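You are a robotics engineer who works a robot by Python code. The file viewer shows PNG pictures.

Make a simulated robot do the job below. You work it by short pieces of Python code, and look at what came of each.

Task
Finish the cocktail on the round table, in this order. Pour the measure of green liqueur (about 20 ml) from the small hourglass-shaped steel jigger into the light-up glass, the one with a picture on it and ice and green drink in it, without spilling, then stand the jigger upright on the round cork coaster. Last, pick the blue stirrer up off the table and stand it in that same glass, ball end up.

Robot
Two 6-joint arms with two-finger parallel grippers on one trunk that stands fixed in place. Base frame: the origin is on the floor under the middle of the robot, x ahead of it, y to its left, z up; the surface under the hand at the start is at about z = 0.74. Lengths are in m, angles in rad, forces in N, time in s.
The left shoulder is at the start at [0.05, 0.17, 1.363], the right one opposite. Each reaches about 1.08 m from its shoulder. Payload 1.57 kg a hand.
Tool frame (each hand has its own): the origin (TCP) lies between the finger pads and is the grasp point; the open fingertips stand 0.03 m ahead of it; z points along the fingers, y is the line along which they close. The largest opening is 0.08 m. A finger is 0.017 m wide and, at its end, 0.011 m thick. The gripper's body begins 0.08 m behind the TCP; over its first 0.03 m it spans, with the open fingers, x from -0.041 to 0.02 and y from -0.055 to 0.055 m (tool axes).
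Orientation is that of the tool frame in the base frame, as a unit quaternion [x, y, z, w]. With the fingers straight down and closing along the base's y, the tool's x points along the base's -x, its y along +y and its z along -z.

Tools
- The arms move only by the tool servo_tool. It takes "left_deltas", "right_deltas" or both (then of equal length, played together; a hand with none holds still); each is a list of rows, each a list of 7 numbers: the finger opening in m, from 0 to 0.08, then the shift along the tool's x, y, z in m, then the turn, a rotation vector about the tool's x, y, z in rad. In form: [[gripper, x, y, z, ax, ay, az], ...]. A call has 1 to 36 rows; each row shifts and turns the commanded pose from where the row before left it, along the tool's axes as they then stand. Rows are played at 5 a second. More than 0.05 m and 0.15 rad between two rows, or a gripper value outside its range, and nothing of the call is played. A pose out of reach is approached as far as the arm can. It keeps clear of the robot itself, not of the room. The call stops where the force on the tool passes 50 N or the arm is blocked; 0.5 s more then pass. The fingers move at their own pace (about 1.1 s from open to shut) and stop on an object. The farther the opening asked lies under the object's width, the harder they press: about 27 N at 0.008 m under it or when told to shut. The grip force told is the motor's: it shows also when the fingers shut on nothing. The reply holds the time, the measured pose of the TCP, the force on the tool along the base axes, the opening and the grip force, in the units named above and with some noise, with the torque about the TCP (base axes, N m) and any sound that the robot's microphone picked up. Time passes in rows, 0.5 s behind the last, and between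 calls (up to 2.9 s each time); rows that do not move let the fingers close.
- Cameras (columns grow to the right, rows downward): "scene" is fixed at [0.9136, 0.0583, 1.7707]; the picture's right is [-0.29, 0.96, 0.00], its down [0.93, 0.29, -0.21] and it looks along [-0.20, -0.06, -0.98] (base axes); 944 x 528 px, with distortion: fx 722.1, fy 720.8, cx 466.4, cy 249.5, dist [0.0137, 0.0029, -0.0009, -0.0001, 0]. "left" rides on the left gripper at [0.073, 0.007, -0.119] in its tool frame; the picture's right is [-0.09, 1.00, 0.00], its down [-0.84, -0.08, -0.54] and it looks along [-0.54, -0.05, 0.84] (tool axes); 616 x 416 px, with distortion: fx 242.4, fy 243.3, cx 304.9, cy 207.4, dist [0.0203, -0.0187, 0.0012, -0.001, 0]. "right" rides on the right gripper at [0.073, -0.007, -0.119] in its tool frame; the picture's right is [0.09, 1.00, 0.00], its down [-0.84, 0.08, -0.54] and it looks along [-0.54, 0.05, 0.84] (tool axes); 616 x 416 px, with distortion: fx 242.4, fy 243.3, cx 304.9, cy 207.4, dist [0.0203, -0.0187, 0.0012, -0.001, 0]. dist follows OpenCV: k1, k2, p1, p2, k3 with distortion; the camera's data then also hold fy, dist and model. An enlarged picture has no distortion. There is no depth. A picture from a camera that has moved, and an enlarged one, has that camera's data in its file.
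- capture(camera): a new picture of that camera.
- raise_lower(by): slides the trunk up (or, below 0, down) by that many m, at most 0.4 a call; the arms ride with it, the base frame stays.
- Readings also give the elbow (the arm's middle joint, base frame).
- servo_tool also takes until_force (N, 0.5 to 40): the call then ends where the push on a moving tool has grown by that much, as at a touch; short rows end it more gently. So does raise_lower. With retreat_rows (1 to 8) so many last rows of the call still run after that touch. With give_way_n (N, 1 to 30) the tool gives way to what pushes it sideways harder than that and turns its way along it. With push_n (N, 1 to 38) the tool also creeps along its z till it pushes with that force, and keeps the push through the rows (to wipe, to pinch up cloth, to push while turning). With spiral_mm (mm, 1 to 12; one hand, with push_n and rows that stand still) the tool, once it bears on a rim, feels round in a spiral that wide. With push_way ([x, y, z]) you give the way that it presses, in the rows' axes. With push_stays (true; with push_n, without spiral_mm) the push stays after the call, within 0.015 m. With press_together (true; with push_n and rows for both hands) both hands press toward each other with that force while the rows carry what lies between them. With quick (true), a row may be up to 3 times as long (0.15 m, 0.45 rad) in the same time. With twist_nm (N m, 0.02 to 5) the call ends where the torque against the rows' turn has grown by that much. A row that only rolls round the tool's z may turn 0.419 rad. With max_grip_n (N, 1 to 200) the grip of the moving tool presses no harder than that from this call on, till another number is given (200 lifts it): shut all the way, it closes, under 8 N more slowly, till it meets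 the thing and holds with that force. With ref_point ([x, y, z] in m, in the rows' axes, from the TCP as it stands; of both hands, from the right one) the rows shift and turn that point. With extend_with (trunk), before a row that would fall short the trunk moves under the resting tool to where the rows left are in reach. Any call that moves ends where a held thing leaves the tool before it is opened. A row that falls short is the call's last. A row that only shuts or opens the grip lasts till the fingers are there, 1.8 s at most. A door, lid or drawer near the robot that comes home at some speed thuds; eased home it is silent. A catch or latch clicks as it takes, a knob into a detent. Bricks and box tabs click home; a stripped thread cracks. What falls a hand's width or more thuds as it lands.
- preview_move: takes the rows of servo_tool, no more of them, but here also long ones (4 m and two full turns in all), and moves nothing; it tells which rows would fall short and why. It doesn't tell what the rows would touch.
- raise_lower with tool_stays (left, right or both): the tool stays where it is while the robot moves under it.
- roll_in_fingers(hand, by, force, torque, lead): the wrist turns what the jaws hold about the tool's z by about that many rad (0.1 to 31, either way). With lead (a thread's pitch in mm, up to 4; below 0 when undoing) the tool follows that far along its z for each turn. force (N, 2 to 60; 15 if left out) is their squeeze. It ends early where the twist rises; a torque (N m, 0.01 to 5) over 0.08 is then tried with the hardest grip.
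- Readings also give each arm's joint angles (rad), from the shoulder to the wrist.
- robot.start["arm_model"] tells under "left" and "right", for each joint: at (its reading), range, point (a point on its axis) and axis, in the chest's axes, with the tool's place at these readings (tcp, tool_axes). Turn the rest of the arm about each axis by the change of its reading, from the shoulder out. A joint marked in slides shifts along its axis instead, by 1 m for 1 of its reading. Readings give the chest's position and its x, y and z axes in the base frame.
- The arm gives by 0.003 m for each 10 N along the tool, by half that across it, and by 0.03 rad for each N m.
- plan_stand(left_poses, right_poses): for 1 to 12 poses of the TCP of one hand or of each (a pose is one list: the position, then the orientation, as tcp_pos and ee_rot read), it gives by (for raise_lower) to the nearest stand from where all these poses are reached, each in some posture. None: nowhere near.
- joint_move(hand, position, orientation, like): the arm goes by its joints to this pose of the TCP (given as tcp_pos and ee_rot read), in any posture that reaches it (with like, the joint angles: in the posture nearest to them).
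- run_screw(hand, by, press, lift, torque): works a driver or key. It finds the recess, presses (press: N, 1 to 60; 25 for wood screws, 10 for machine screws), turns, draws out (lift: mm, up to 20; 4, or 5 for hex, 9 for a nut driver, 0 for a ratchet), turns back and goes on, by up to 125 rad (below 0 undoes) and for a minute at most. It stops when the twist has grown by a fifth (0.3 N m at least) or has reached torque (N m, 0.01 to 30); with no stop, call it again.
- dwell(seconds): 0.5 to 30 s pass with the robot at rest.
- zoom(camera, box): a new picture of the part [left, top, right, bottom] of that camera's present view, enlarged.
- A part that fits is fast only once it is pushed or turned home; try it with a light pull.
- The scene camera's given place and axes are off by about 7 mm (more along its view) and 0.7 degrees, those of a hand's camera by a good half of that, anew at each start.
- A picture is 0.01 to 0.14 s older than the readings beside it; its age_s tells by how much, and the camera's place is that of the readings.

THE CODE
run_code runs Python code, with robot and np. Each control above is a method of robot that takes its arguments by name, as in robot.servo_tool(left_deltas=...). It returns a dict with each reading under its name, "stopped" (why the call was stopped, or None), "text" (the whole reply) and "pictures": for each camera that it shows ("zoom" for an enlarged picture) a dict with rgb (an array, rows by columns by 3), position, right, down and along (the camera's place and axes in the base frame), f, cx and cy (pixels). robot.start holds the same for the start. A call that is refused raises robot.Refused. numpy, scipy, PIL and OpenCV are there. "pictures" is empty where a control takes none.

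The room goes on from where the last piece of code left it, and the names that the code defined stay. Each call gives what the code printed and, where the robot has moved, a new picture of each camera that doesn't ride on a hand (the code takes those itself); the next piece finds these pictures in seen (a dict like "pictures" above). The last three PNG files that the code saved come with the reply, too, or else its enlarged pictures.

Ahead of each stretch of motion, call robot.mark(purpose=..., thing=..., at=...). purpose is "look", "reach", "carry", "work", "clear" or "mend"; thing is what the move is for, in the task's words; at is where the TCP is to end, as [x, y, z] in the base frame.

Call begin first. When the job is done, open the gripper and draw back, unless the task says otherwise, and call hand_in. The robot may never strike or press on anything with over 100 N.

Request:
begin()

```text
The code runs in /workdir/runs/start0.
time: 0.0
left_tcp_pos: [0.743, 0.2622, 1.1412]
left_ee_rot: [0.0, 1.0, -0.001, 0.0]
left_force: [0.0, -0.5, 0.4]
left_wrist_torque: [-0.01, 0.0, -0.03]
left_finger_gap: 0.0799
left_finger_force: 0.1
left_joint angles: [0.131, 0.0, 0.134, 0.164, 0.0, -1.571, -0.131]
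left_elbow: [0.6408, 0.2493, 1.3635]
right_tcp_pos: [0.6952, -0.2823, 1.1416]
right_ee_rot: [0.0, 1.0, 0.0, 0.001]
right_force: [-0.3, 0.0, 0.5]
right_wrist_torque: [0.03, -0.03, 0.02]
right_finger_gap: 0.0802
right_finger_force: 0.1
right_joint angles: [0.171, 0.0, 0.113, 0.14, 0.0, -1.571, -0.171]
right_elbow: [0.597, -0.2651, 1.3623]
trunk travel left (down, up): [-0.868, 0.102]
chest position: [0.0008, 0.0001, 1.3622]
chest axes: [[1.0, 0.0, -0.0007], [0.0, 1.0, 0.0], [0.0007, 0.0, 1.0]]
at 0 s; pictures: scene
```

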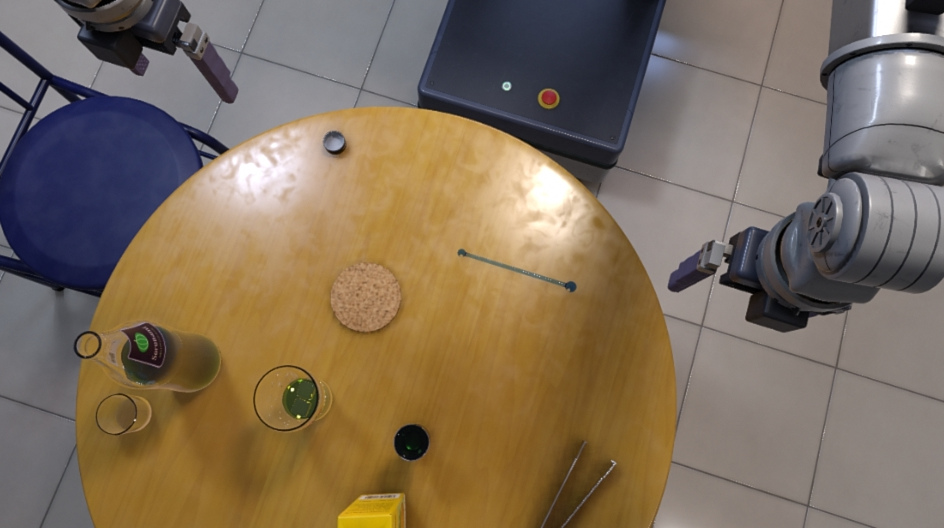

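```python
from PIL import Image
import json
print(robot.start.keys())
print(json.dumps(robot.start['arm_model'],default=lambda o:np.array(o).tolist()))
def save(p,name): Image.fromarray(np.asarray(p['rgb']).astype('uint8')).save(name)
def meta(p): return {k:v for k,v in p.items() if k!='rgb'}
L0=robot.capture(camera='left')['pictures']['left']; R0=robot.capture(camera='right')['pictures']['right']
S0=robot.capture(camera='scene')['pictures']['scene']
print(meta(L0));print(meta(R0));print(meta(S0))
save(L0,'L0.png');save(R0,'R0.png')
Image.fromarray(S0['rgb']).resize((1888,1056),Image.LANCZOS).save('S0.png')
```

```text
dict_keys(['stopped', 'text', 'time', 'left_tcp_pos', 'left_ee_rot', 'left_force', 'left_wrist_torque', 'left_finger_gap', 'left_finger_force', 'left_joint angles', 'left_elbow', 'right_tcp_pos', 'right_ee_rot', 'right_force', 'right_wrist_torque', 'right_finger_gap', 'right_finger_force', 'right_joint angles', 'right_elbow', 'trunk travel left (down, up)', 'chest position', 'chest axes', 'pictures', 'arm_model'])
{"left": {"at": [0.1309, 0.0, 0.13404, 0.16354, 0.0, -1.5708, -0.13107], "range": [[-1.8675, 1.8675], [0.0, 0.0], [0.0, 0.24435], [0.0, 0.24435], [-2.86234, 2.86234], [-2.00713, 2.00713], [-3.00197, 3.00197]], "point": [[0.0491, 0.17, -0.1093], [0.049, 0.17, 0.0007], [0.4595, 0.2241, 0.001], [0.6415, 0.2481, 0.0011], [0.6415, 0.2481, 0.0011], [0.7406, 0.2611, 0.0012], [0.7407, 0.2611, -0.0638]], "axis": [[-0.0007, 0.0, 1.0], [0.0, 0.0, 0.0], [0.9914, 0.1306, 0.0007], [0.9914, 0.1306, 0.0007], [-0.9914, -0.1306, -0.0007], [0.1306, -0.9914, 0.0001], [-0.0007, 0.0, 1.0]], "slides": [false, false, true, true, false, false, false], "tcp": [0.7408, 0.2611, -0.2188], "tool_axes": [[-1.0, 0.0, -0.0007], [0.0, 1.0, 0.0], [0.0007, 0.0, -1.0]]}, "right": {"at":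 [0.17139, 0.0, 0.1138, 0.14015, 0.0, -1.5708, -0.17139], "range": [[-1.8675, 1.8675], [0.0, 0.0], [0.0, 0.24435], [0.0, 0.24435], [-2.86234, 2.86234], [-2.00713, 2.00713], [-3.00197, 3.00197]], "point": [[0.0491, -0.17, -0.1093], [0.049, -0.17, 0.0007], [0.4371, -0.2371, 0.001], [0.5949, -0.2644, 0.0011], [0.5949, -0.2644, 0.0011], [0.6935, -0.2815, 0.0012], [0.6935, -0.2815, -0.0638]], "axis": [[0.0007, 0.0, -1.0], [0.0, 0.0, 0.0], [0.9854, -0.1705, 0.0007], [0.9854, -0.1705, 0.0007], [0.9854, -0.1705, 0.0007], [-0.1705, -0.9854, 0.0], [0.0007, -0.0001, -1.0]], "slides": [false, false, true, true, false, false, false], "tcp": [0.6936, -0.2815, -0.2188], "tool_axes": [[-1.0, 0.0, -0.0007], [0.0, 1.0, -0.0001], [0.0007, -0.0001, -1.0]]}}
{'position': array([0.6697, 0.2677, 1.2616]), 'right': array([ 9.160e-02,  9.957e-01, -4.000e-04]), 'down': array([ 0.8371, -0.0768,  0.5416]), 'along': array([ 0.5393, -0.05  , -0.8406]), 'f': 242.4, 'cx': 304.9, 'cy': 207.4, 'fy': 243.3, 'dist': array([ 0.0203, -0.0187,  0.0012, -0.001 ,  0.    ]), 'model': 'radial', 'age_s': 0.043}
{'position': array([ 0.6205, -0.2885,  1.2597]), 'right': array([-9.190e-02,  9.957e-01,  2.000e-04]), 'down': array([0.8378, 0.0773, 0.5403]), 'along': array([ 0.538 ,  0.0498, -0.8414]), 'f': 242.4, 'cx': 304.9, 'cy': 207.4, 'fy': 243.3, 'dist': array([ 0.0203, -0.0187,  0.0012, -0.001 ,  0.    ]), 'model': 'radial', 'age_s': 0.025}
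{'position': array([0.9136, 0.0583, 1.7707]), 'right': array([-0.2936,  0.9559,  0.    ]), 'down': array([ 0.934 ,  0.2868, -0.2131]), 'along': array([-0.2037, -0.0625, -0.977 ]), 'f': 722.1, 'cx': 466.4, 'cy': 249.5, 'fy': 720.8, 'dist': array([ 0.0137,  0.0029, -0.0009, -0.0001,  0.    ]), 'model': 'radial', 'age_s': 0.074}
at 0 s; pictures: L0.png, R0.png, S0.png
```

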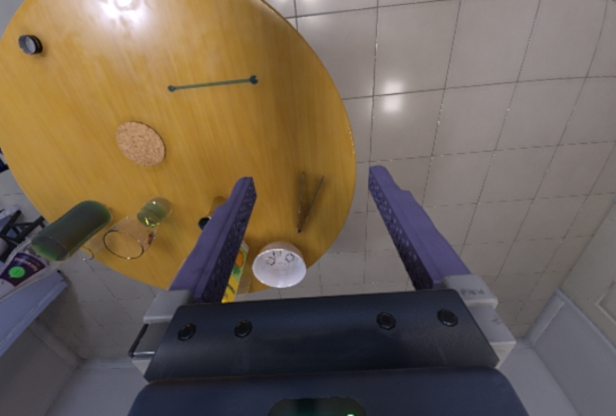

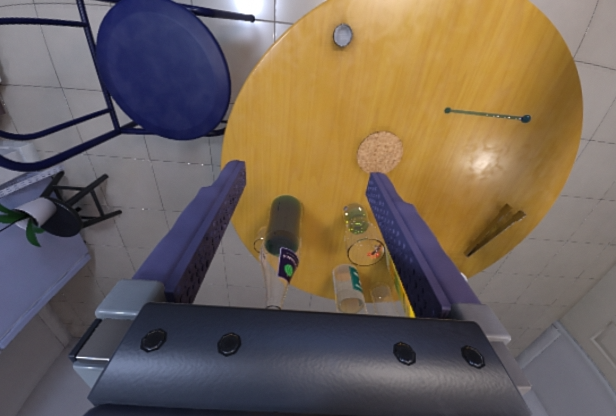

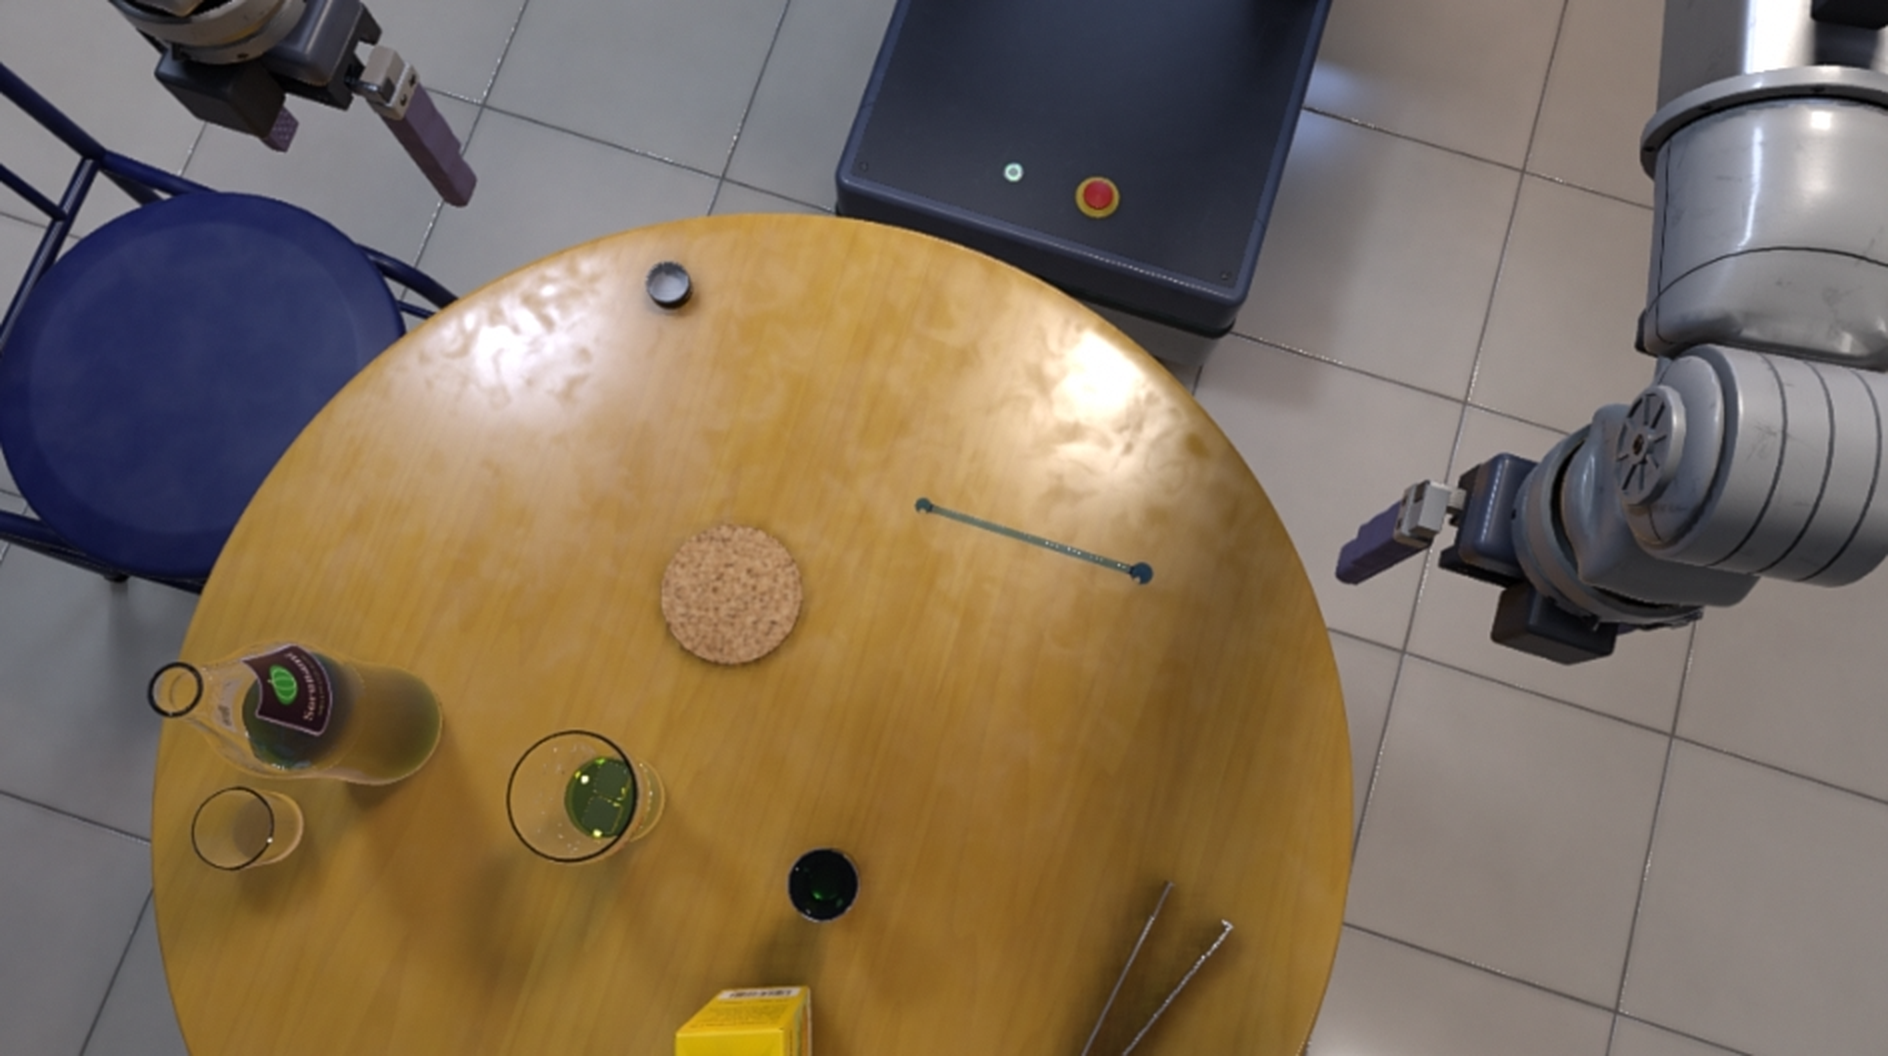

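```python
def zoom(cam,box,name):
    p=robot.zoom(camera=cam,box=box)['pictures']['zoom']; save(p,name); return p
Zs1=zoom('scene',[230,330,470,490],'a.png'); print(meta(Zs1),Zs1['rgb'].shape)
Zl1=zoom('left',[90,180,250,290],'b.png'); print(meta(Zl1),Zl1['rgb'].shape)
Zr1=zoom('right',[300,190,450,320],'c.png'); print(meta(Zr1),Zr1['rgb'].shape)
```

```text
{'position': array([0.9136, 0.0583, 1.7707]), 'right': array([-0.2936,  0.9559,  0.    ]), 'down': array([ 0.934 ,  0.2868, -0.2131]), 'along': array([-0.2037, -0.0625, -0.977 ]), 'f': 2357.7, 'cx': 851.4, 'cy': -263.1, 'age_s': 0.074} (523, 944, 3)
{'position': array([0.6697, 0.2677, 1.2616]), 'right': array([ 9.160e-02,  9.957e-01, -4.000e-04]), 'down': array([ 0.8371, -0.0768,  0.5416]), 'along': array([ 0.5393, -0.05  , -0.8406]), 'f': 925.1, 'cx': 819.4, 'cy': 104.4, 'age_s': 0.043} (417, 616, 3)
{'position': array([ 0.6205, -0.2885,  1.2597]), 'right': array([-9.190e-02,  9.957e-01,  2.000e-04]), 'down': array([0.8378, 0.0773, 0.5403]), 'along': array([ 0.538 ,  0.0498, -0.8414]), 'f': 784.4, 'cx': 81.7, 'cy': 56.0, 'age_s': 0.025} (417, 616, 3)
at 0 s; pictures: a.png, b.png, c.png
```

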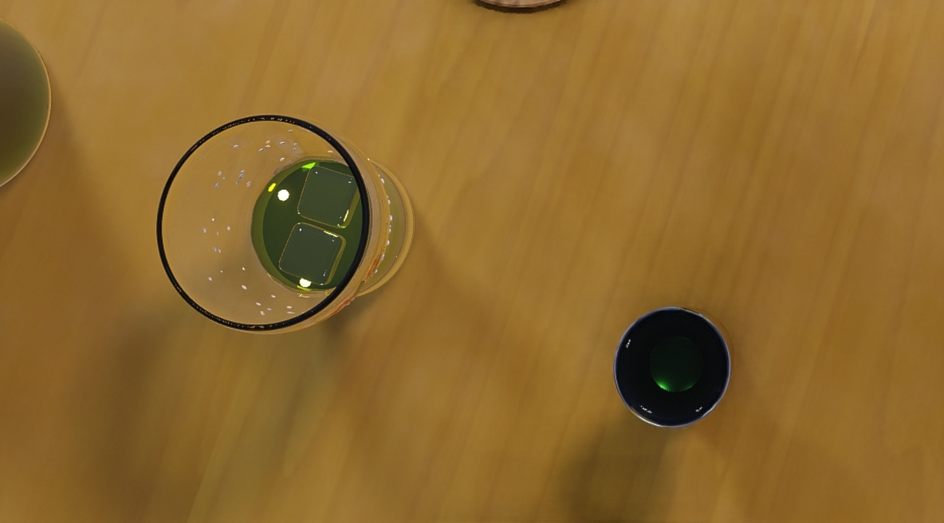

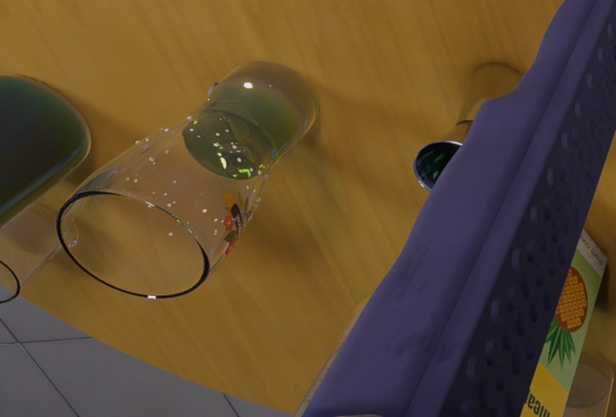

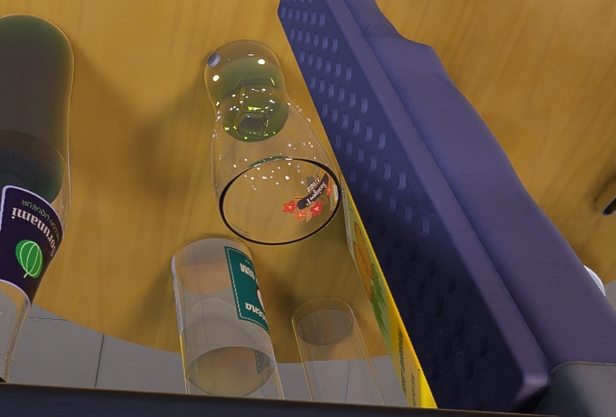

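```python
import cv2
from scipy.spatial.transform import Rotation as Rot
from scipy.optimize import least_squares
def ray(p,u,v):
    fy=p.get('fy',p['f'])
    if 'dist' in p:
        K=np.array([[p['f'],0,p['cx']],[0,fy,p['cy']],[0,0,1]])
        x,y=cv2.undistortPoints(np.array([[[u,v]]],float),K,np.array(p['dist']))[0,0]
    else: x,y=(u-p['cx'])/p['f'],(v-p['cy'])/fy
    d=x*np.array(p['right'])+y*np.array(p['down'])+np.array(p['along'])
    return np.array(p['position']),d/np.linalg.norm(d)
def onz(p,u,v,z):
    o,d=ray(p,u,v); return o+d*(z-o[2])/d[2]
def proj(p,X):
    X=np.atleast_2d(X)-np.array(p['position'])
    c=np.stack([X@p['right'],X@p['down'],X@p['along']],1)
    x,y=c[:,0]/c[:,2],c[:,1]/c[:,2]
    if 'dist' in p:
        k1,k2,p1,p2,k3=p['dist']; r2=x*x+y*y; s=1+k1*r2+k2*r2*r2+k3*r2**3
        x,y=x*s+2*p1*x*y+p2*(r2+2*x*x), y*s+p1*(r2+2*y*y)+2*p2*x*y
    return np.stack([p['f']*x+p['cx'],p.get('fy',p['f'])*y+p['cy']],1)
def tri(obs):
    A=np.zeros((3,3));b=np.zeros(3);rs=[ray(*o) for o in obs]
    for o,d in rs:
        M=np.eye(3)-np.outer(d,d);A+=M;b+=M@o
    X=np.linalg.solve(A,b)
    return X,[float(np.linalg.norm(np.cross(X-o,d))) for o,d in rs]
np.set_printoptions(precision=4,suppress=True)
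Zs2=zoom('scene',[440,230,600,310],'a.png'); print(meta(Zs2),Zs2['rgb'].shape)
Zl2=zoom('left',[160,50,270,120],'b.png'); print(meta(Zl2))
Zr2=zoom('right',[435,80,540,150],'c.png'); print(meta(Zr2))
```

```text
{'position': array([0.9136, 0.0583, 1.7707]), 'right': array([-0.2936,  0.9559,  0.    ]), 'down': array([ 0.934 ,  0.2868, -0.2131]), 'along': array([-0.2037, -0.0625, -0.977 ]), 'f': 4262.1, 'cx': 155.5, 'cy': 140.1, 'age_s': 0.074} (523, 944, 3)
{'position': array([0.6697, 0.2677, 1.2616]), 'right': array([ 0.0916,  0.9957, -0.0004]), 'down': array([ 0.8371, -0.0768,  0.5416]), 'along': array([ 0.5393, -0.05  , -0.8406]), 'f': 1364.9, 'cx': 811.3, 'cy': 892.9, 'age_s': 0.043}
{'position': array([ 0.6205, -0.2885,  1.2597]), 'right': array([-0.0919,  0.9957,  0.0002]), 'down': array([0.8378, 0.0773, 0.5403]), 'along': array([ 0.538 ,  0.0498, -0.8414]), 'f': 1393.6, 'cx': -746.3, 'cy': 740.9, 'age_s': 0.025}
at 0 s; pictures: a.png, b.png, c.png
```

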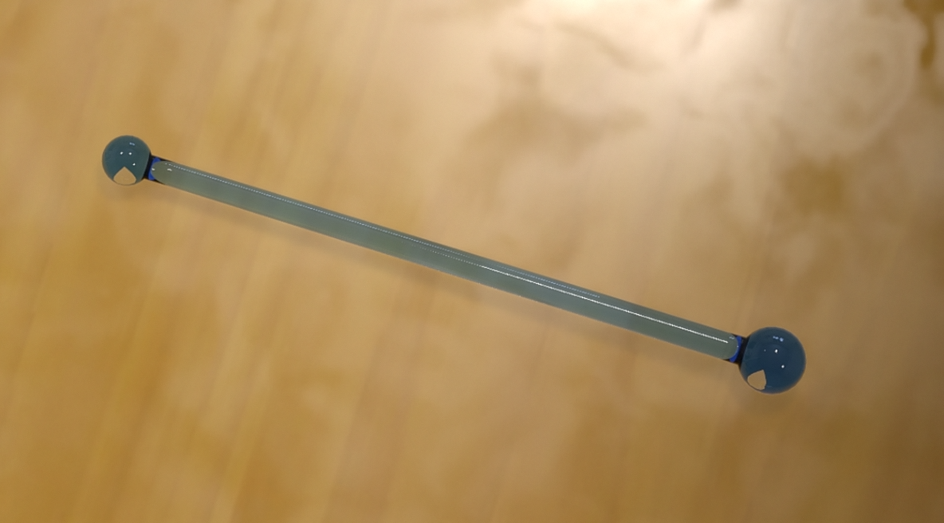

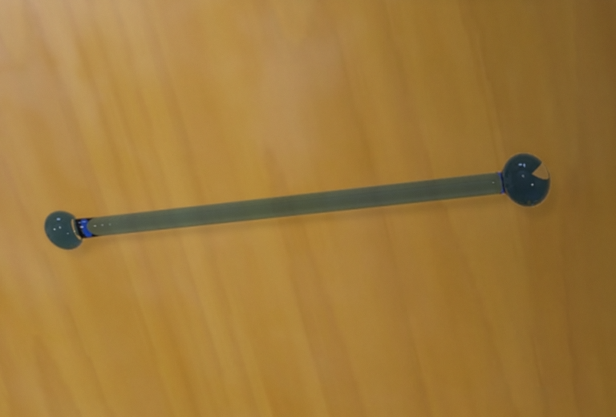

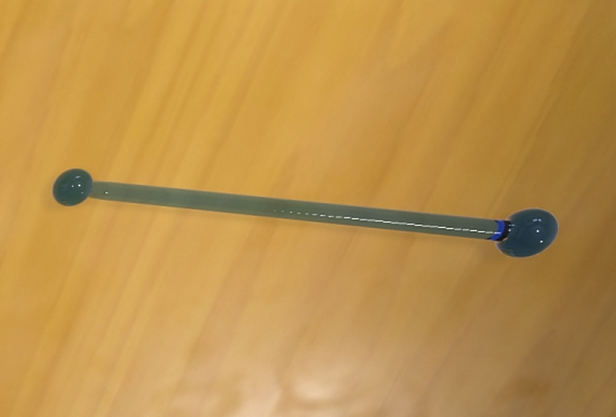

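```python
obs_small=[(Zs2,126.5,160.5),(Zl2,63.5,230),(Zr2,72.5,187.5)]
obs_big=[(Zs2,772,360),(Zl2,526,180),(Zr2,527.5,233)]
for o in (obs_small,obs_big):
    print(tri(o), tri(o[1:]),tri(o[:2]),tri([o[0],o[2]]))
Zs3=zoom('scene',[290,250,450,340],'a.png'); 
Zl3=zoom('left',[90,108,194,178],'b.png'); 
Zr3=zoom('right',[330,118,434,188],'c.png');
```

```text
(array([ 0.7031, -0.0009,  0.7439]), [0.012268970742123896, 0.008175672186524319, 0.01117794284657681]) (array([0.7015, 0.0066, 0.7439]), [0.006978850276672519, 0.006978850276672517]) (array([ 0.7059, -0.0116,  0.7166]), [0.0056310261319246786, 0.005631026131925026]) (array([ 0.7007, -0.0072,  0.7586]), [0.009809346793776576, 0.00980934679377642])
(array([0.7031, 0.1625, 0.7492]), [0.01184667682797525, 0.0072535771002328825, 0.0113012170988635]) (array([0.7005, 0.169 , 0.7501]), [0.0069653527227755245, 0.006965352722775484]) (array([0.7062, 0.1584, 0.717 ]), [0.00513586911186663, 0.005135869111866506]) (array([0.7011, 0.1552, 0.7587]), [0.010271154448777929, 0.01027115444877754])
at 0 s; pictures: a.png, b.png, c.png
```

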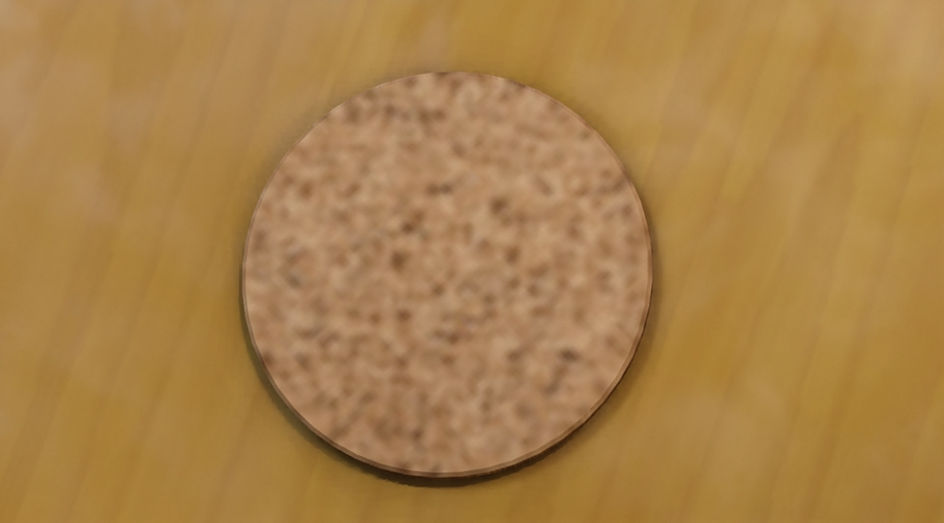

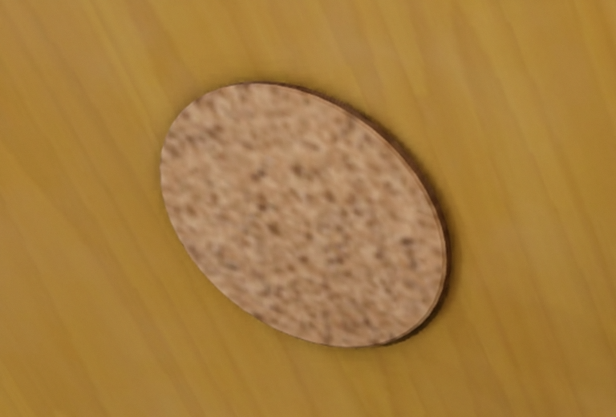

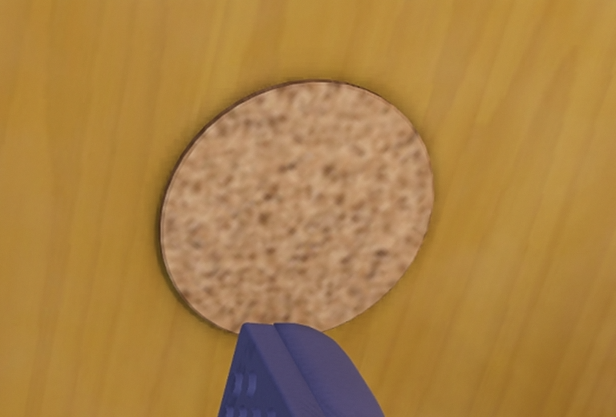

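```python
ZlF=zoom('left',[220,140,420,260],'a.png'); 
ZrF=zoom('right',[205,140,405,260],'b.png'); 
ZsF1=zoom('scene',[640,225,800,315],'c1.png');ZsF2=zoom('scene',[110,20,270,110],'c2.png')
Image.fromarray(np.vstack([ZsF1['rgb'],ZsF2['rgb']])).save('c.png')
st=robot.start
for h,Z,ZS in (('left',ZlF,ZsF1),('right',ZrF,ZsF2)):
    Rm=Rot.from_quat(st[h+'_ee_rot']).as_matrix();P=np.array(st[h+'_tcp_pos'])
    pts=np.array([[sx*0.0085,sy*yy,0.03] for sy in(-1,1) for yy in (0.04,0.051) for sx in (1,-1)])
    print(h);print(np.hstack([pts,proj(Z,P+pts@Rm.T),proj(ZS,P+pts@Rm.T)]))
```

```text
left
[[  0.0085  -0.04     0.03    81.117  123.0647 310.7707 268.6275]
 [ -0.0085  -0.04     0.03    97.4284 190.4895 286.1869 369.0966]
 [  0.0085  -0.051    0.03    31.734  127.3239 243.7805 248.763 ]
 [ -0.0085  -0.051    0.03    50.608  194.3166 218.8738 349.0288]
 [  0.0085   0.04     0.03   450.154   91.2358 802.0046 414.2923]
 [ -0.0085   0.04     0.03   446.8053 161.9317 779.8098 516.258 ]
 [  0.0085   0.051    0.03   502.2982  86.7384 870.1088 434.4872]
 [ -0.0085   0.051    0.03   496.0993 157.9024 848.2483 536.6612]]
right
[[  0.0085  -0.04     0.03   119.4301 103.331  325.0532 269.6024]
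 [ -0.0085  -0.04     0.03   122.6636 173.9588 287.0408 357.9704]
 [  0.0085  -0.051    0.03    66.8926  98.8589 265.0928 252.1283]
 [ -0.0085  -0.051    0.03    73.0023 169.9621 226.8224 340.3249]
 [  0.0085   0.04     0.03   490.8697 134.9485 764.627  397.7063]
 [ -0.0085   0.04     0.03   474.3036 202.2584 728.5236 487.3354]
 [  0.0085   0.051    0.03   540.5238 139.1751 825.5538 415.4621]
 [ -0.0085   0.051    0.03   521.3819 206.0472 789.7174 505.2667]]
at 0 s; pictures: c1.png, c2.png, c.png
```

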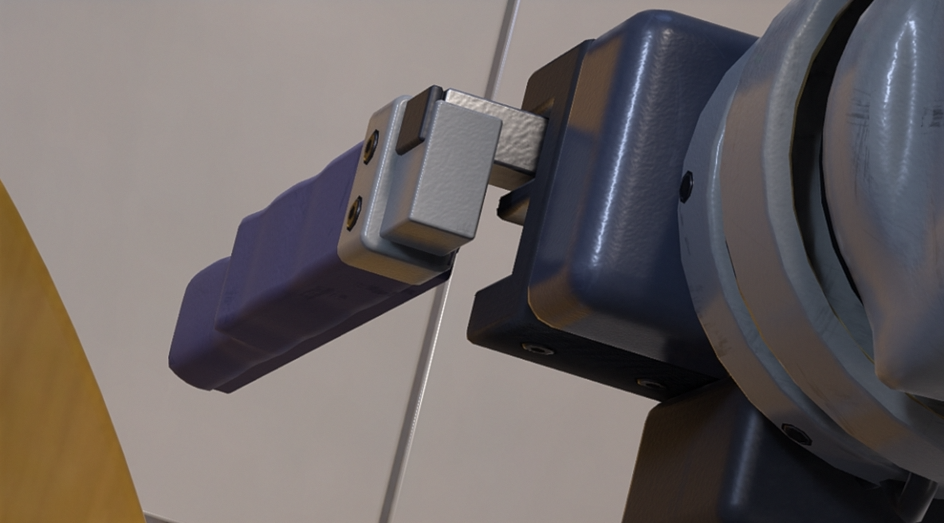

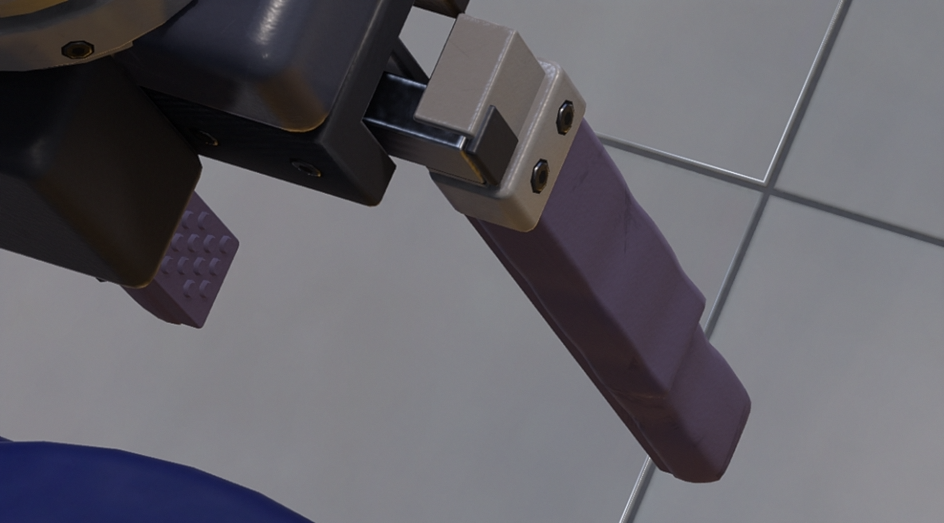

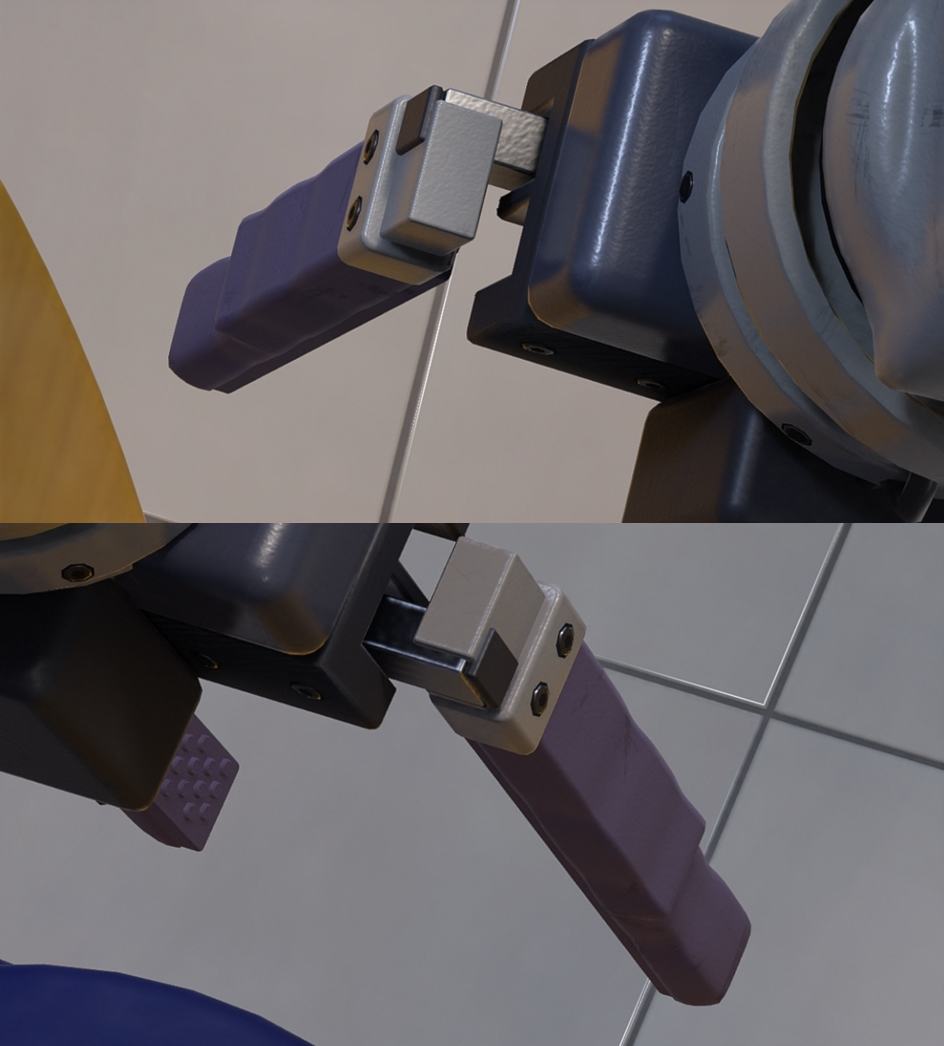

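View /workdir/runs/start0/a.png

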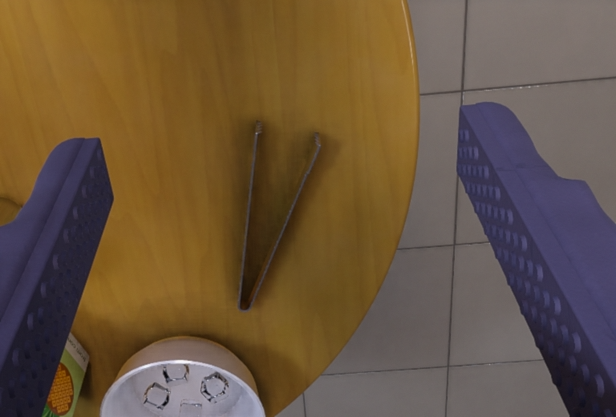

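View /workdir/runs/start0/b.png

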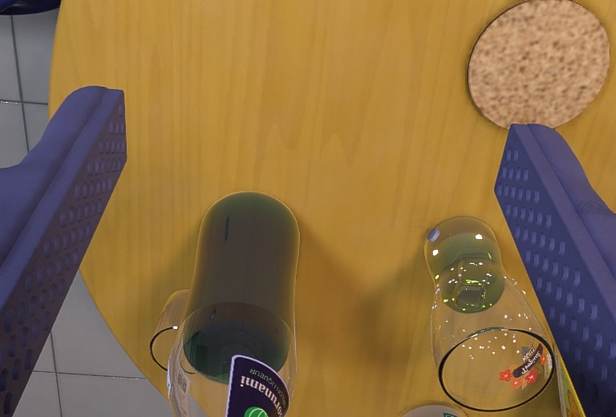

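```python
fl=[(241.5,52),(361,89),(762,85),(733,201),(702,326),(809,366),(780,505)]
for u,v in fl:
    X=onz(S0,u,v,0); print((u,v),X,proj(L0,X),proj(R0,X))
Zs4=zoom('scene',[660,180,944,528],'a.png')
Zl4=zoom('left',[330,0,500,115],'b.png')
Zr4=zoom('right',[220,0,380,108],'c.png')
for u,v in fl:
    X=onz(S0,u,v,0); print(proj(Zs4,X),proj(Zl4,X),proj(ZlF,X),proj(Zr4,X))
```

```text
(241.5, 52) [ 0.2053 -0.7851  0.    ] [[ 28.5275 -43.293 ]] [[173.3537 -99.3998]]
(361, 89) [ 0.2117 -0.4476  0.    ] [[ 99.4432 -68.0946]] [[269.8506 -89.8024]]
(762, 85) [-0.108   0.5585  0.    ] [[ 359.5336 -138.4143]] [[517.4866 -80.0908]]
(733, 201) [0.2248 0.5558 0.    ] [[ 376.243  -106.9872]] [[532.7402 -39.4953]]
(702, 326) [ 0.5588  0.5532 -0.    ] [[372.365   10.3258]] [[495.6584  56.0487]]
(809, 366) [0.5777 0.8214 0.    ] [[438.5021   9.2103]] [[548.0793  68.7734]]
(780, 505) [0.9125 0.8196 0.    ] [[424.372   97.9595]] [[510.1852 140.4977]]
[[-154.6597 -191.9602]] [[-1172.2483  -244.3263]] [[-684.9273 -628.8389]] [[-200.0789 -431.8851]]
[[  24.1264 -136.9039]] [[-849.0269 -280.7581]] [[-403.1108 -660.6037]] [[ 189.8285 -366.6626]]
[[ 624.9765 -142.3049]] [[  212.8913 -1116.9045]] [[  522.775  -1389.6392]] [[1524.4354 -816.6145]]
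[[582.0963  31.558 ]] [[ 175.7017 -405.7425]] [[ 490.3494 -769.5776]] [[1248.2742 -198.7665]]
[[535.8145 219.421 ]] [[152.0631  47.6211]] [[ 469.739  -374.2901]] [[1064.143   213.3423]]
[[695.4489 279.355 ]] [[387.5962  41.1048]] [[ 675.1001 -379.9716]] [[1275.4788  257.1712]]
[[651.7133 487.7757]] [[335.2313 356.8433]] [[ 629.4432 -104.6795]] [[1117.151   539.7392]]
at 0 s; pictures: a.png, b.png, c.png
```

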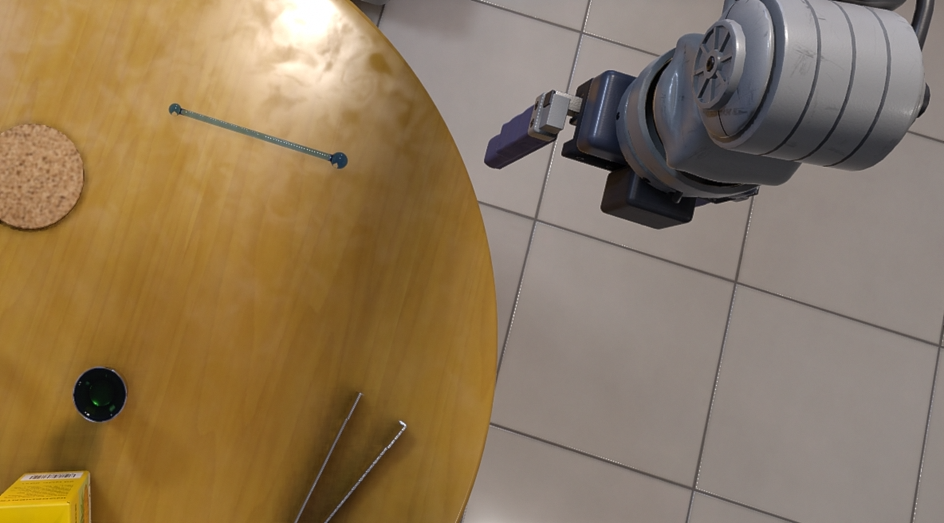

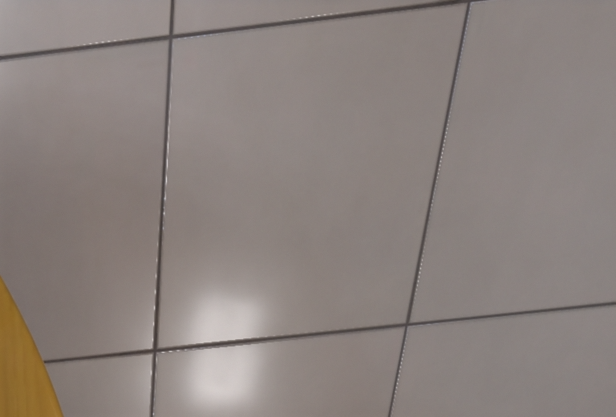

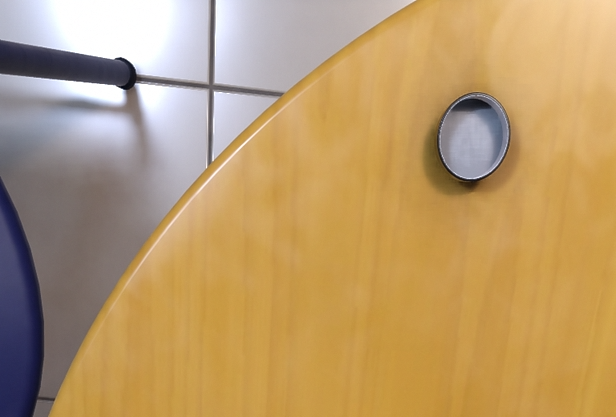

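```python
for p in (S0,Zs1,Zs2,Zs3,Zs4,ZsF1,ZsF2): p['cam']='scene'
for p in (L0,Zl1,Zl2,Zl3,Zl4,ZlF): p['cam']='left'
for p in (R0,Zr1,Zr2,Zr3,Zr4,ZrF): p['cam']='right'
def zoom(cam,box,name=None):
    p=robot.zoom(camera=cam,box=[int(b) for b in box])['pictures']['zoom']; p['cam']=cam
    if name: save(p,name)
    return p
def cap(cam,name=None):
    p=robot.capture(camera=cam)['pictures'][cam]; p['cam']=cam
    if name: save(p,name)
    return p
CAL={c:np.zeros(6) for c in('scene','left','right')}
def C(p,cal=None):
    c=(cal or CAL)[p['cam']]
    M=np.stack([p['right'],p['down'],p['along']],1)
    M2=M@Rot.from_rotvec(c[3:]).as_matrix()
    q=dict(p);q['position']=np.array(p['position'])+M@c[:3];q['right'],q['down'],q['along']=M2.T
    return q
def toolpt(r,h,pt): return np.array(r[h+'_tcp_pos'])+Rot.from_quat(r[h+'_ee_rot']).apply(pt)
floor=[(S0,241.5,52),(S0,361,89),(S0,762,85),(ZsF2,768,188),(Zs4,582,32),(Zs4,535.5,219),(Zs4,735,282),(Zs4,941,347),(Zs4,694,488),
(Zl4,171,37),(Zl4,469,1),(Zl4,155,351),(Zl4,407.5,324),(ZlF,463,91),(ZlF,454,244.5),(ZlF,448,366),(Zr4,211,86),(ZrF,22,102)]
fidx=[]
for p,u,v in floor:
    X=onz(p,u,v,0);g=(X[:2]-[0.222,0.555])/0.335; fidx.append(np.round(g)); print(g,end='')
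fing=[(ZlF,'left',1,-1,100,138),(ZlF,'left',-1,-1,113.5,198),(ZlF,'left',1,1,460,106),(ZlF,'left',-1,1,457,172),
(ZrF,'right',1,-1,123,91),(ZrF,'right',-1,-1,127,160),(ZrF,'right',1,1,511,124),(ZrF,'right',-1,1,495,190),
(ZsF1,'left',-1,-1,229,393),(ZsF2,'right',1,-1,239,241),(ZsF2,'right',-1,-1,201,328),(ZsF2,'right',-1,1,661,470)]
feats=[obs_small,obs_big,[(Zs3,569,355),(Zl3,407,241),(Zr3,381,254)],[(Zs3,399,261),(Zl3,274,229),(Zr3,264,218)],[(Zs3,498,206),(Zl3,298,170),(Zr3,329,171)]]
def BA():
    X0=np.concatenate([tri([(C(p),u,v) for p,u,v in f])[0] for f in feats])
    def res(x):
        cal={'scene':x[:6],'left':x[6:12],'right':x[12:18]};x0,y0,s,th,w,ty,tz=x[18:25];r=[]
        for c,k in(('scene',1),('left',.55),('right',.55)):
            r+=list(cal[c][:3]/(k*np.array([.006,.006,.01])))+list(cal[c][3:]/(k*0.01))
        r+=[(w-.0082)/.0005,(ty-.04)/.0005,(tz-.03)/.001]
        for (p,u,v),g in zip(floor,fidx):
            X=[x0+s*(g[0]*np.cos(th)-g[1]*np.sin(th)),y0+s*(g[0]*np.sin(th)+g[1]*np.cos(th)),0]
            r+=list((proj(C(p,cal),X)[0]-[u,v])/1.2)
        for p,h,a,b,u,v in fing:
            r+=list((proj(C(p,cal),toolpt(st,h,[a*w,b*ty,tz]))[0]-[u,v])/(7 if p['cam']=='scene' else 2.5))
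        for i,f in enumerate(feats):
            for p,u,v in f: r+=list((proj(C(p,cal),x[25+3*i:28+3*i])[0]-[u,v])/p.get('sig',1.5))
        return np.array(r)
    s=least_squares(res,np.r_[np.zeros(18),.222,.555,.335,0,.0082,.04,.03,X0],x_scale=0.01)
    sd=np.sqrt(np.diag(np.linalg.inv(s.jac.T@s.jac)))
    return s,sd
s,sd=BA();print();print(s.x[:18].reshape(3,6),s.x[18:25],s.x[25:].reshape(-1,3),sd[25:].reshape(-1,3),s.fun.round(1))
CAL.update({'scene':s.x[:6],'left':s.x[6:12],'right':s.x[12:18]})
```

```text
[-0.0499 -4.0002][-0.0309 -2.9927][-0.985   0.0105][-0.0461 -3.999 ][0.0107 0.0028][ 1.0038 -0.007 ][1.0181 0.9799][1.0322 1.974 ][2.0047 0.9773][0.9827 0.0571][0.9794 1.0449][1.9724 0.0622][1.9646 1.0543][2.9631 0.0722][3.953  0.0708][4.9469 0.0771][ 0.9257 -2.9122][ 2.9119 -3.897 ]
[[ 0.0036 -0.0022  0.0093 -0.0006  0.0097 -0.0117]
 [-0.0026 -0.0014 -0.0078  0.0018 -0.0041  0.0028]
 [-0.0017  0.0013  0.004  -0.0059 -0.0057 -0.0014]] [ 0.2106  0.5717  0.3331 -0.0001  0.0081  0.0408  0.0298] [[ 0.701   0.      0.7449]
 [ 0.7009  0.1636  0.7471]
 [ 0.8135 -0.0749  0.7446]
 [ 0.8042 -0.1221  0.7445]
 [ 0.784  -0.1033  0.7448]] [[0.0009 0.0008 0.0015]
 [0.0009 0.0008 0.0016]
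 [0.0009 0.0008 0.0014]
 [0.0009 0.0008 0.0015]
 [0.0009 0.0008 0.0014]] [ 0.6 -0.4  0.9 -0.1  1.  -1.2 -0.8 -0.4 -1.4  0.3 -0.8  0.5 -0.5  0.4
  0.7 -1.1 -1.  -0.2 -0.2  1.5 -0.2  0.   0.4  0.1 -0.1 -0.   0.2  0.2
  0.  -0.1 -0.1  0.1  0.1  0.7 -0.2 -0.8 -1.1 -0.5  0.7 -0.  -0.2  0.9
 -0.8 -0.1  0.  -0.4  0.8 -0.9  0.2  0.1  0.4 -0.   0.3 -0.   0.3 -0.2
  0.1  0.2 -0.   0.5  0.4 -0.3  0.  -0.4 -0.7  0.2 -0.2 -0.1  0.1  0.2
  0.  -0.3  0.2  0.1  0.2 -0.  -0.  -0.1 -0.2 -0.4 -0.5 -0.1 -0.1  0.2
  0.1  0.1  0.  -0.   0.   0.  -0.2 -0.   0.2 -0.   0.2 -0.2  0.3  0.2
 -0.5 -0.1 -0.1  0.2 -0.2  0.   0.3  0.4  0.2 -0.4  0.2 -0.2 -0.3]
at 0 s; pictures: none, as the robot has not moved
```

```python
def fitcircle(obs,x0,fixz=None):
    def res(x):
        z=x[2] if fixz is None else fixz
        return [np.linalg.norm(onz(C(p),u,v,z)[:2]-x[:2])-x[3] for p,pts in obs for u,v in pts]+[(x[2]-x0[2])*1e-5]
    s=least_squares(res,x0); return s.x,(s.fun*1000).round(1)
rim=[(Zs1,[(159.5,228),(266,117.5),(367,218),(262,327)]),(Zl1,[(59,224),(100,193),(207,263),(155,297)]),(Zr1,[(221,205),(290,158),(339,193),(270,243)])]
print('rim',fitcircle(rim,[.95,-.15,.9,.04]))
jr=[(Zs1,[(613.5,367),(672,307.5),(731.5,367),(672,427.5)]),(Zl1,[(414,165),(443,141),(428,189),(421,149)])]
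print('jig',fitcircle(jr,[.98,0,.82,.02]))
print('coaster',fitcircle([(Zs3,[(244,275),(448,70),(652,270),(445,477)])],[.8,-.1,.745,.05],0.745))
print('glass base',fitcircle([(Zs1,[(414,225),(385,165),(380,287)]),(Zl1,[(262,61),(318,108),(300,76)]),(Zr1,[(245,40),(206,75),(278,57)])],[.95,-.15,.74,.03],0.742))
Zl5=zoom('left',[170,180,274,250],'a.png')
Zs5=zoom('scene',[335,398,493,486],'b.png')
Zl6=zoom('left',[0,170,320,330],'c.png')
```

```text
rim (array([ 0.9605, -0.1351,  0.8901,  0.037 ]), array([ 0. ,  0.4,  0.6, -0.2, -0.1, -0.5,  0.2,  0.6,  0.3, -0.2, -0.2,
       -0.7, -0. ]))
jig (array([0.9676, 0.0196, 0.8332, 0.0221]), array([ 0.4,  0.1,  0.3, -0.1,  0.1, -0.3, -0.3, -0.1,  0. ]))
coaster (array([ 0.803 , -0.1096,  0.745 ,  0.05  ]), array([-0.2,  0.2, -0.2,  0.2,  0. ]))
glass base (array([ 0.9601, -0.134 ,  0.74  ,  0.0292]), array([-0.8,  0.3,  0.1,  0.1,  0.1,  0.5, -0.2, -0.1, -0. ,  0. ]))
at 0 s; pictures: a.png, b.png, c.png
```

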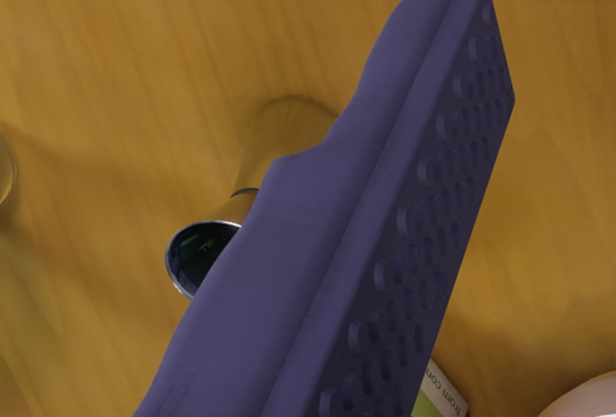

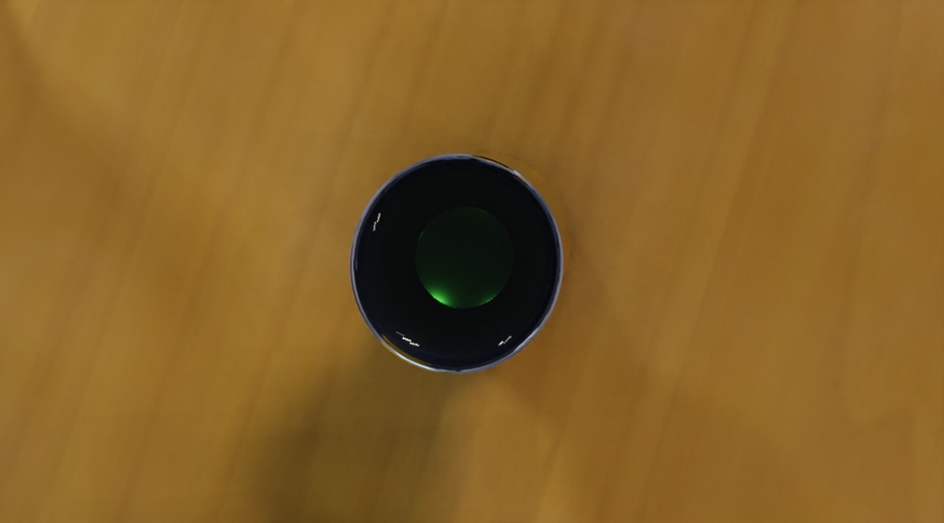

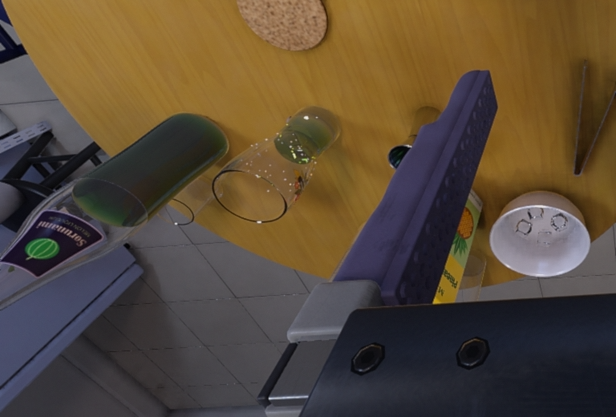

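```python
J=np.array([0.9676,0.0196]);G=np.array([0.9604,-0.1347]);CO=np.array([0.803,-0.1096]);TZ=0.7395
def circ(c,z,r,n=72):
    a=np.linspace(0,2*np.pi,n);return np.stack([c[0]+r*np.cos(a),c[1]+r*np.sin(a),np.full(n,z)],1)
def overlay(p,curves,name,sc=2):
    im=cv2.resize(np.ascontiguousarray(p['rgb']).astype('uint8'),None,fx=sc,fy=sc,interpolation=cv2.INTER_CUBIC)
    for cu in curves:
        for u,v in proj(C(p),cu):
            if abs(u)<1e4 and abs(v)<1e4: cv2.circle(im,(int((u+.5)*sc),int((v+.5)*sc)),1,(255,0,0),-1)
    Image.fromarray(im).save(name)
overlay(Zl5,[circ(J,.8332,.0221),circ(J,TZ,.02),circ(J,.78,.012)],'a.png')
# carton, bottle
for uv in [(361,496),(404,493)]: print('carton base',onz(C(S0),*uv,TZ))
for z in (.9,.94,.98): print(z,[onz(C(S0),*uv,z) for uv in [(339,515),(390,513)]])
print('carton L',onz(C(Zl5),431,358,TZ),onz(C(Zl5),468,403,TZ))
print('bottle base',fitcircle([(S0,[(221,360),(195,334),(195,392),(214,380)])],[.95,-.3,.74,.04],.745))
print('bottle top',tri([(C(S0),88,344),(C(R0),274,313)]))
print('rum base',onz(C(Zr1),210,236,TZ),'glass2',onz(C(Zr1),322,297,TZ))
print('table',fitcircle([(S0,[(77,420),(400,107),(676,400),(200,170),(600,202),(654,525)])],[.9,-.1,.74,.4],.735))
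print('bowl',onz(C(L0),279,266,.79),'tongs',onz(C(S0),585,442,.75),onz(C(S0),614,463,.75))
print(robot.preview_move(left_deltas=[[.08,0,0,.03,0,0,0]]*8)['text'])
```

```text
carton base [ 1.0602 -0.0271  0.7395]
carton base [1.0392 0.0268 0.7395]
0.9 [array([ 1.0631, -0.0301,  0.9   ]), array([1.0439, 0.0239, 0.9   ])]
0.94 [array([ 1.0559, -0.0259,  0.94  ]), array([1.0376, 0.0256, 0.94  ])]
0.98 [array([ 1.0487, -0.0217,  0.98  ]), array([1.0313, 0.0273, 0.98  ])]
carton L [1.0939 0.0467 0.7395] [1.1235 0.058  0.7395]
bottle base (array([ 0.9638, -0.3082,  0.74  ,  0.0402]), array([ 0.1, -0. ,  0.1, -0.2,  0. ]))
bottle top (array([ 0.9615, -0.3074,  1.0349]), [0.00012125748287809087, 0.00012125748287795871])
rum base [ 1.146  -0.1264  0.7395] glass2 [ 1.2184 -0.0021  0.7395]
table (array([ 0.9134, -0.0519,  0.74  ,  0.4155]), array([-0.5,  0.3, -1.5,  0.4, -0.1,  1.4,  0. ]))
bowl [1.1528 0.1454 0.79  ] tongs [0.9014 0.24   0.75  ] [0.9159 0.2847 0.75  ]
left hand would fall short: row 1, 2, 3, 4, 5, 6, 7, 8 (row 1: the arm can't take that pose from this posture; short by 0.03 m and 0.0 rad; no clear posture reaches the last pose from here; with extend_with the robot looks for a place from which the rows are in reach)
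at 0 s; pictures: scene, a.png
```

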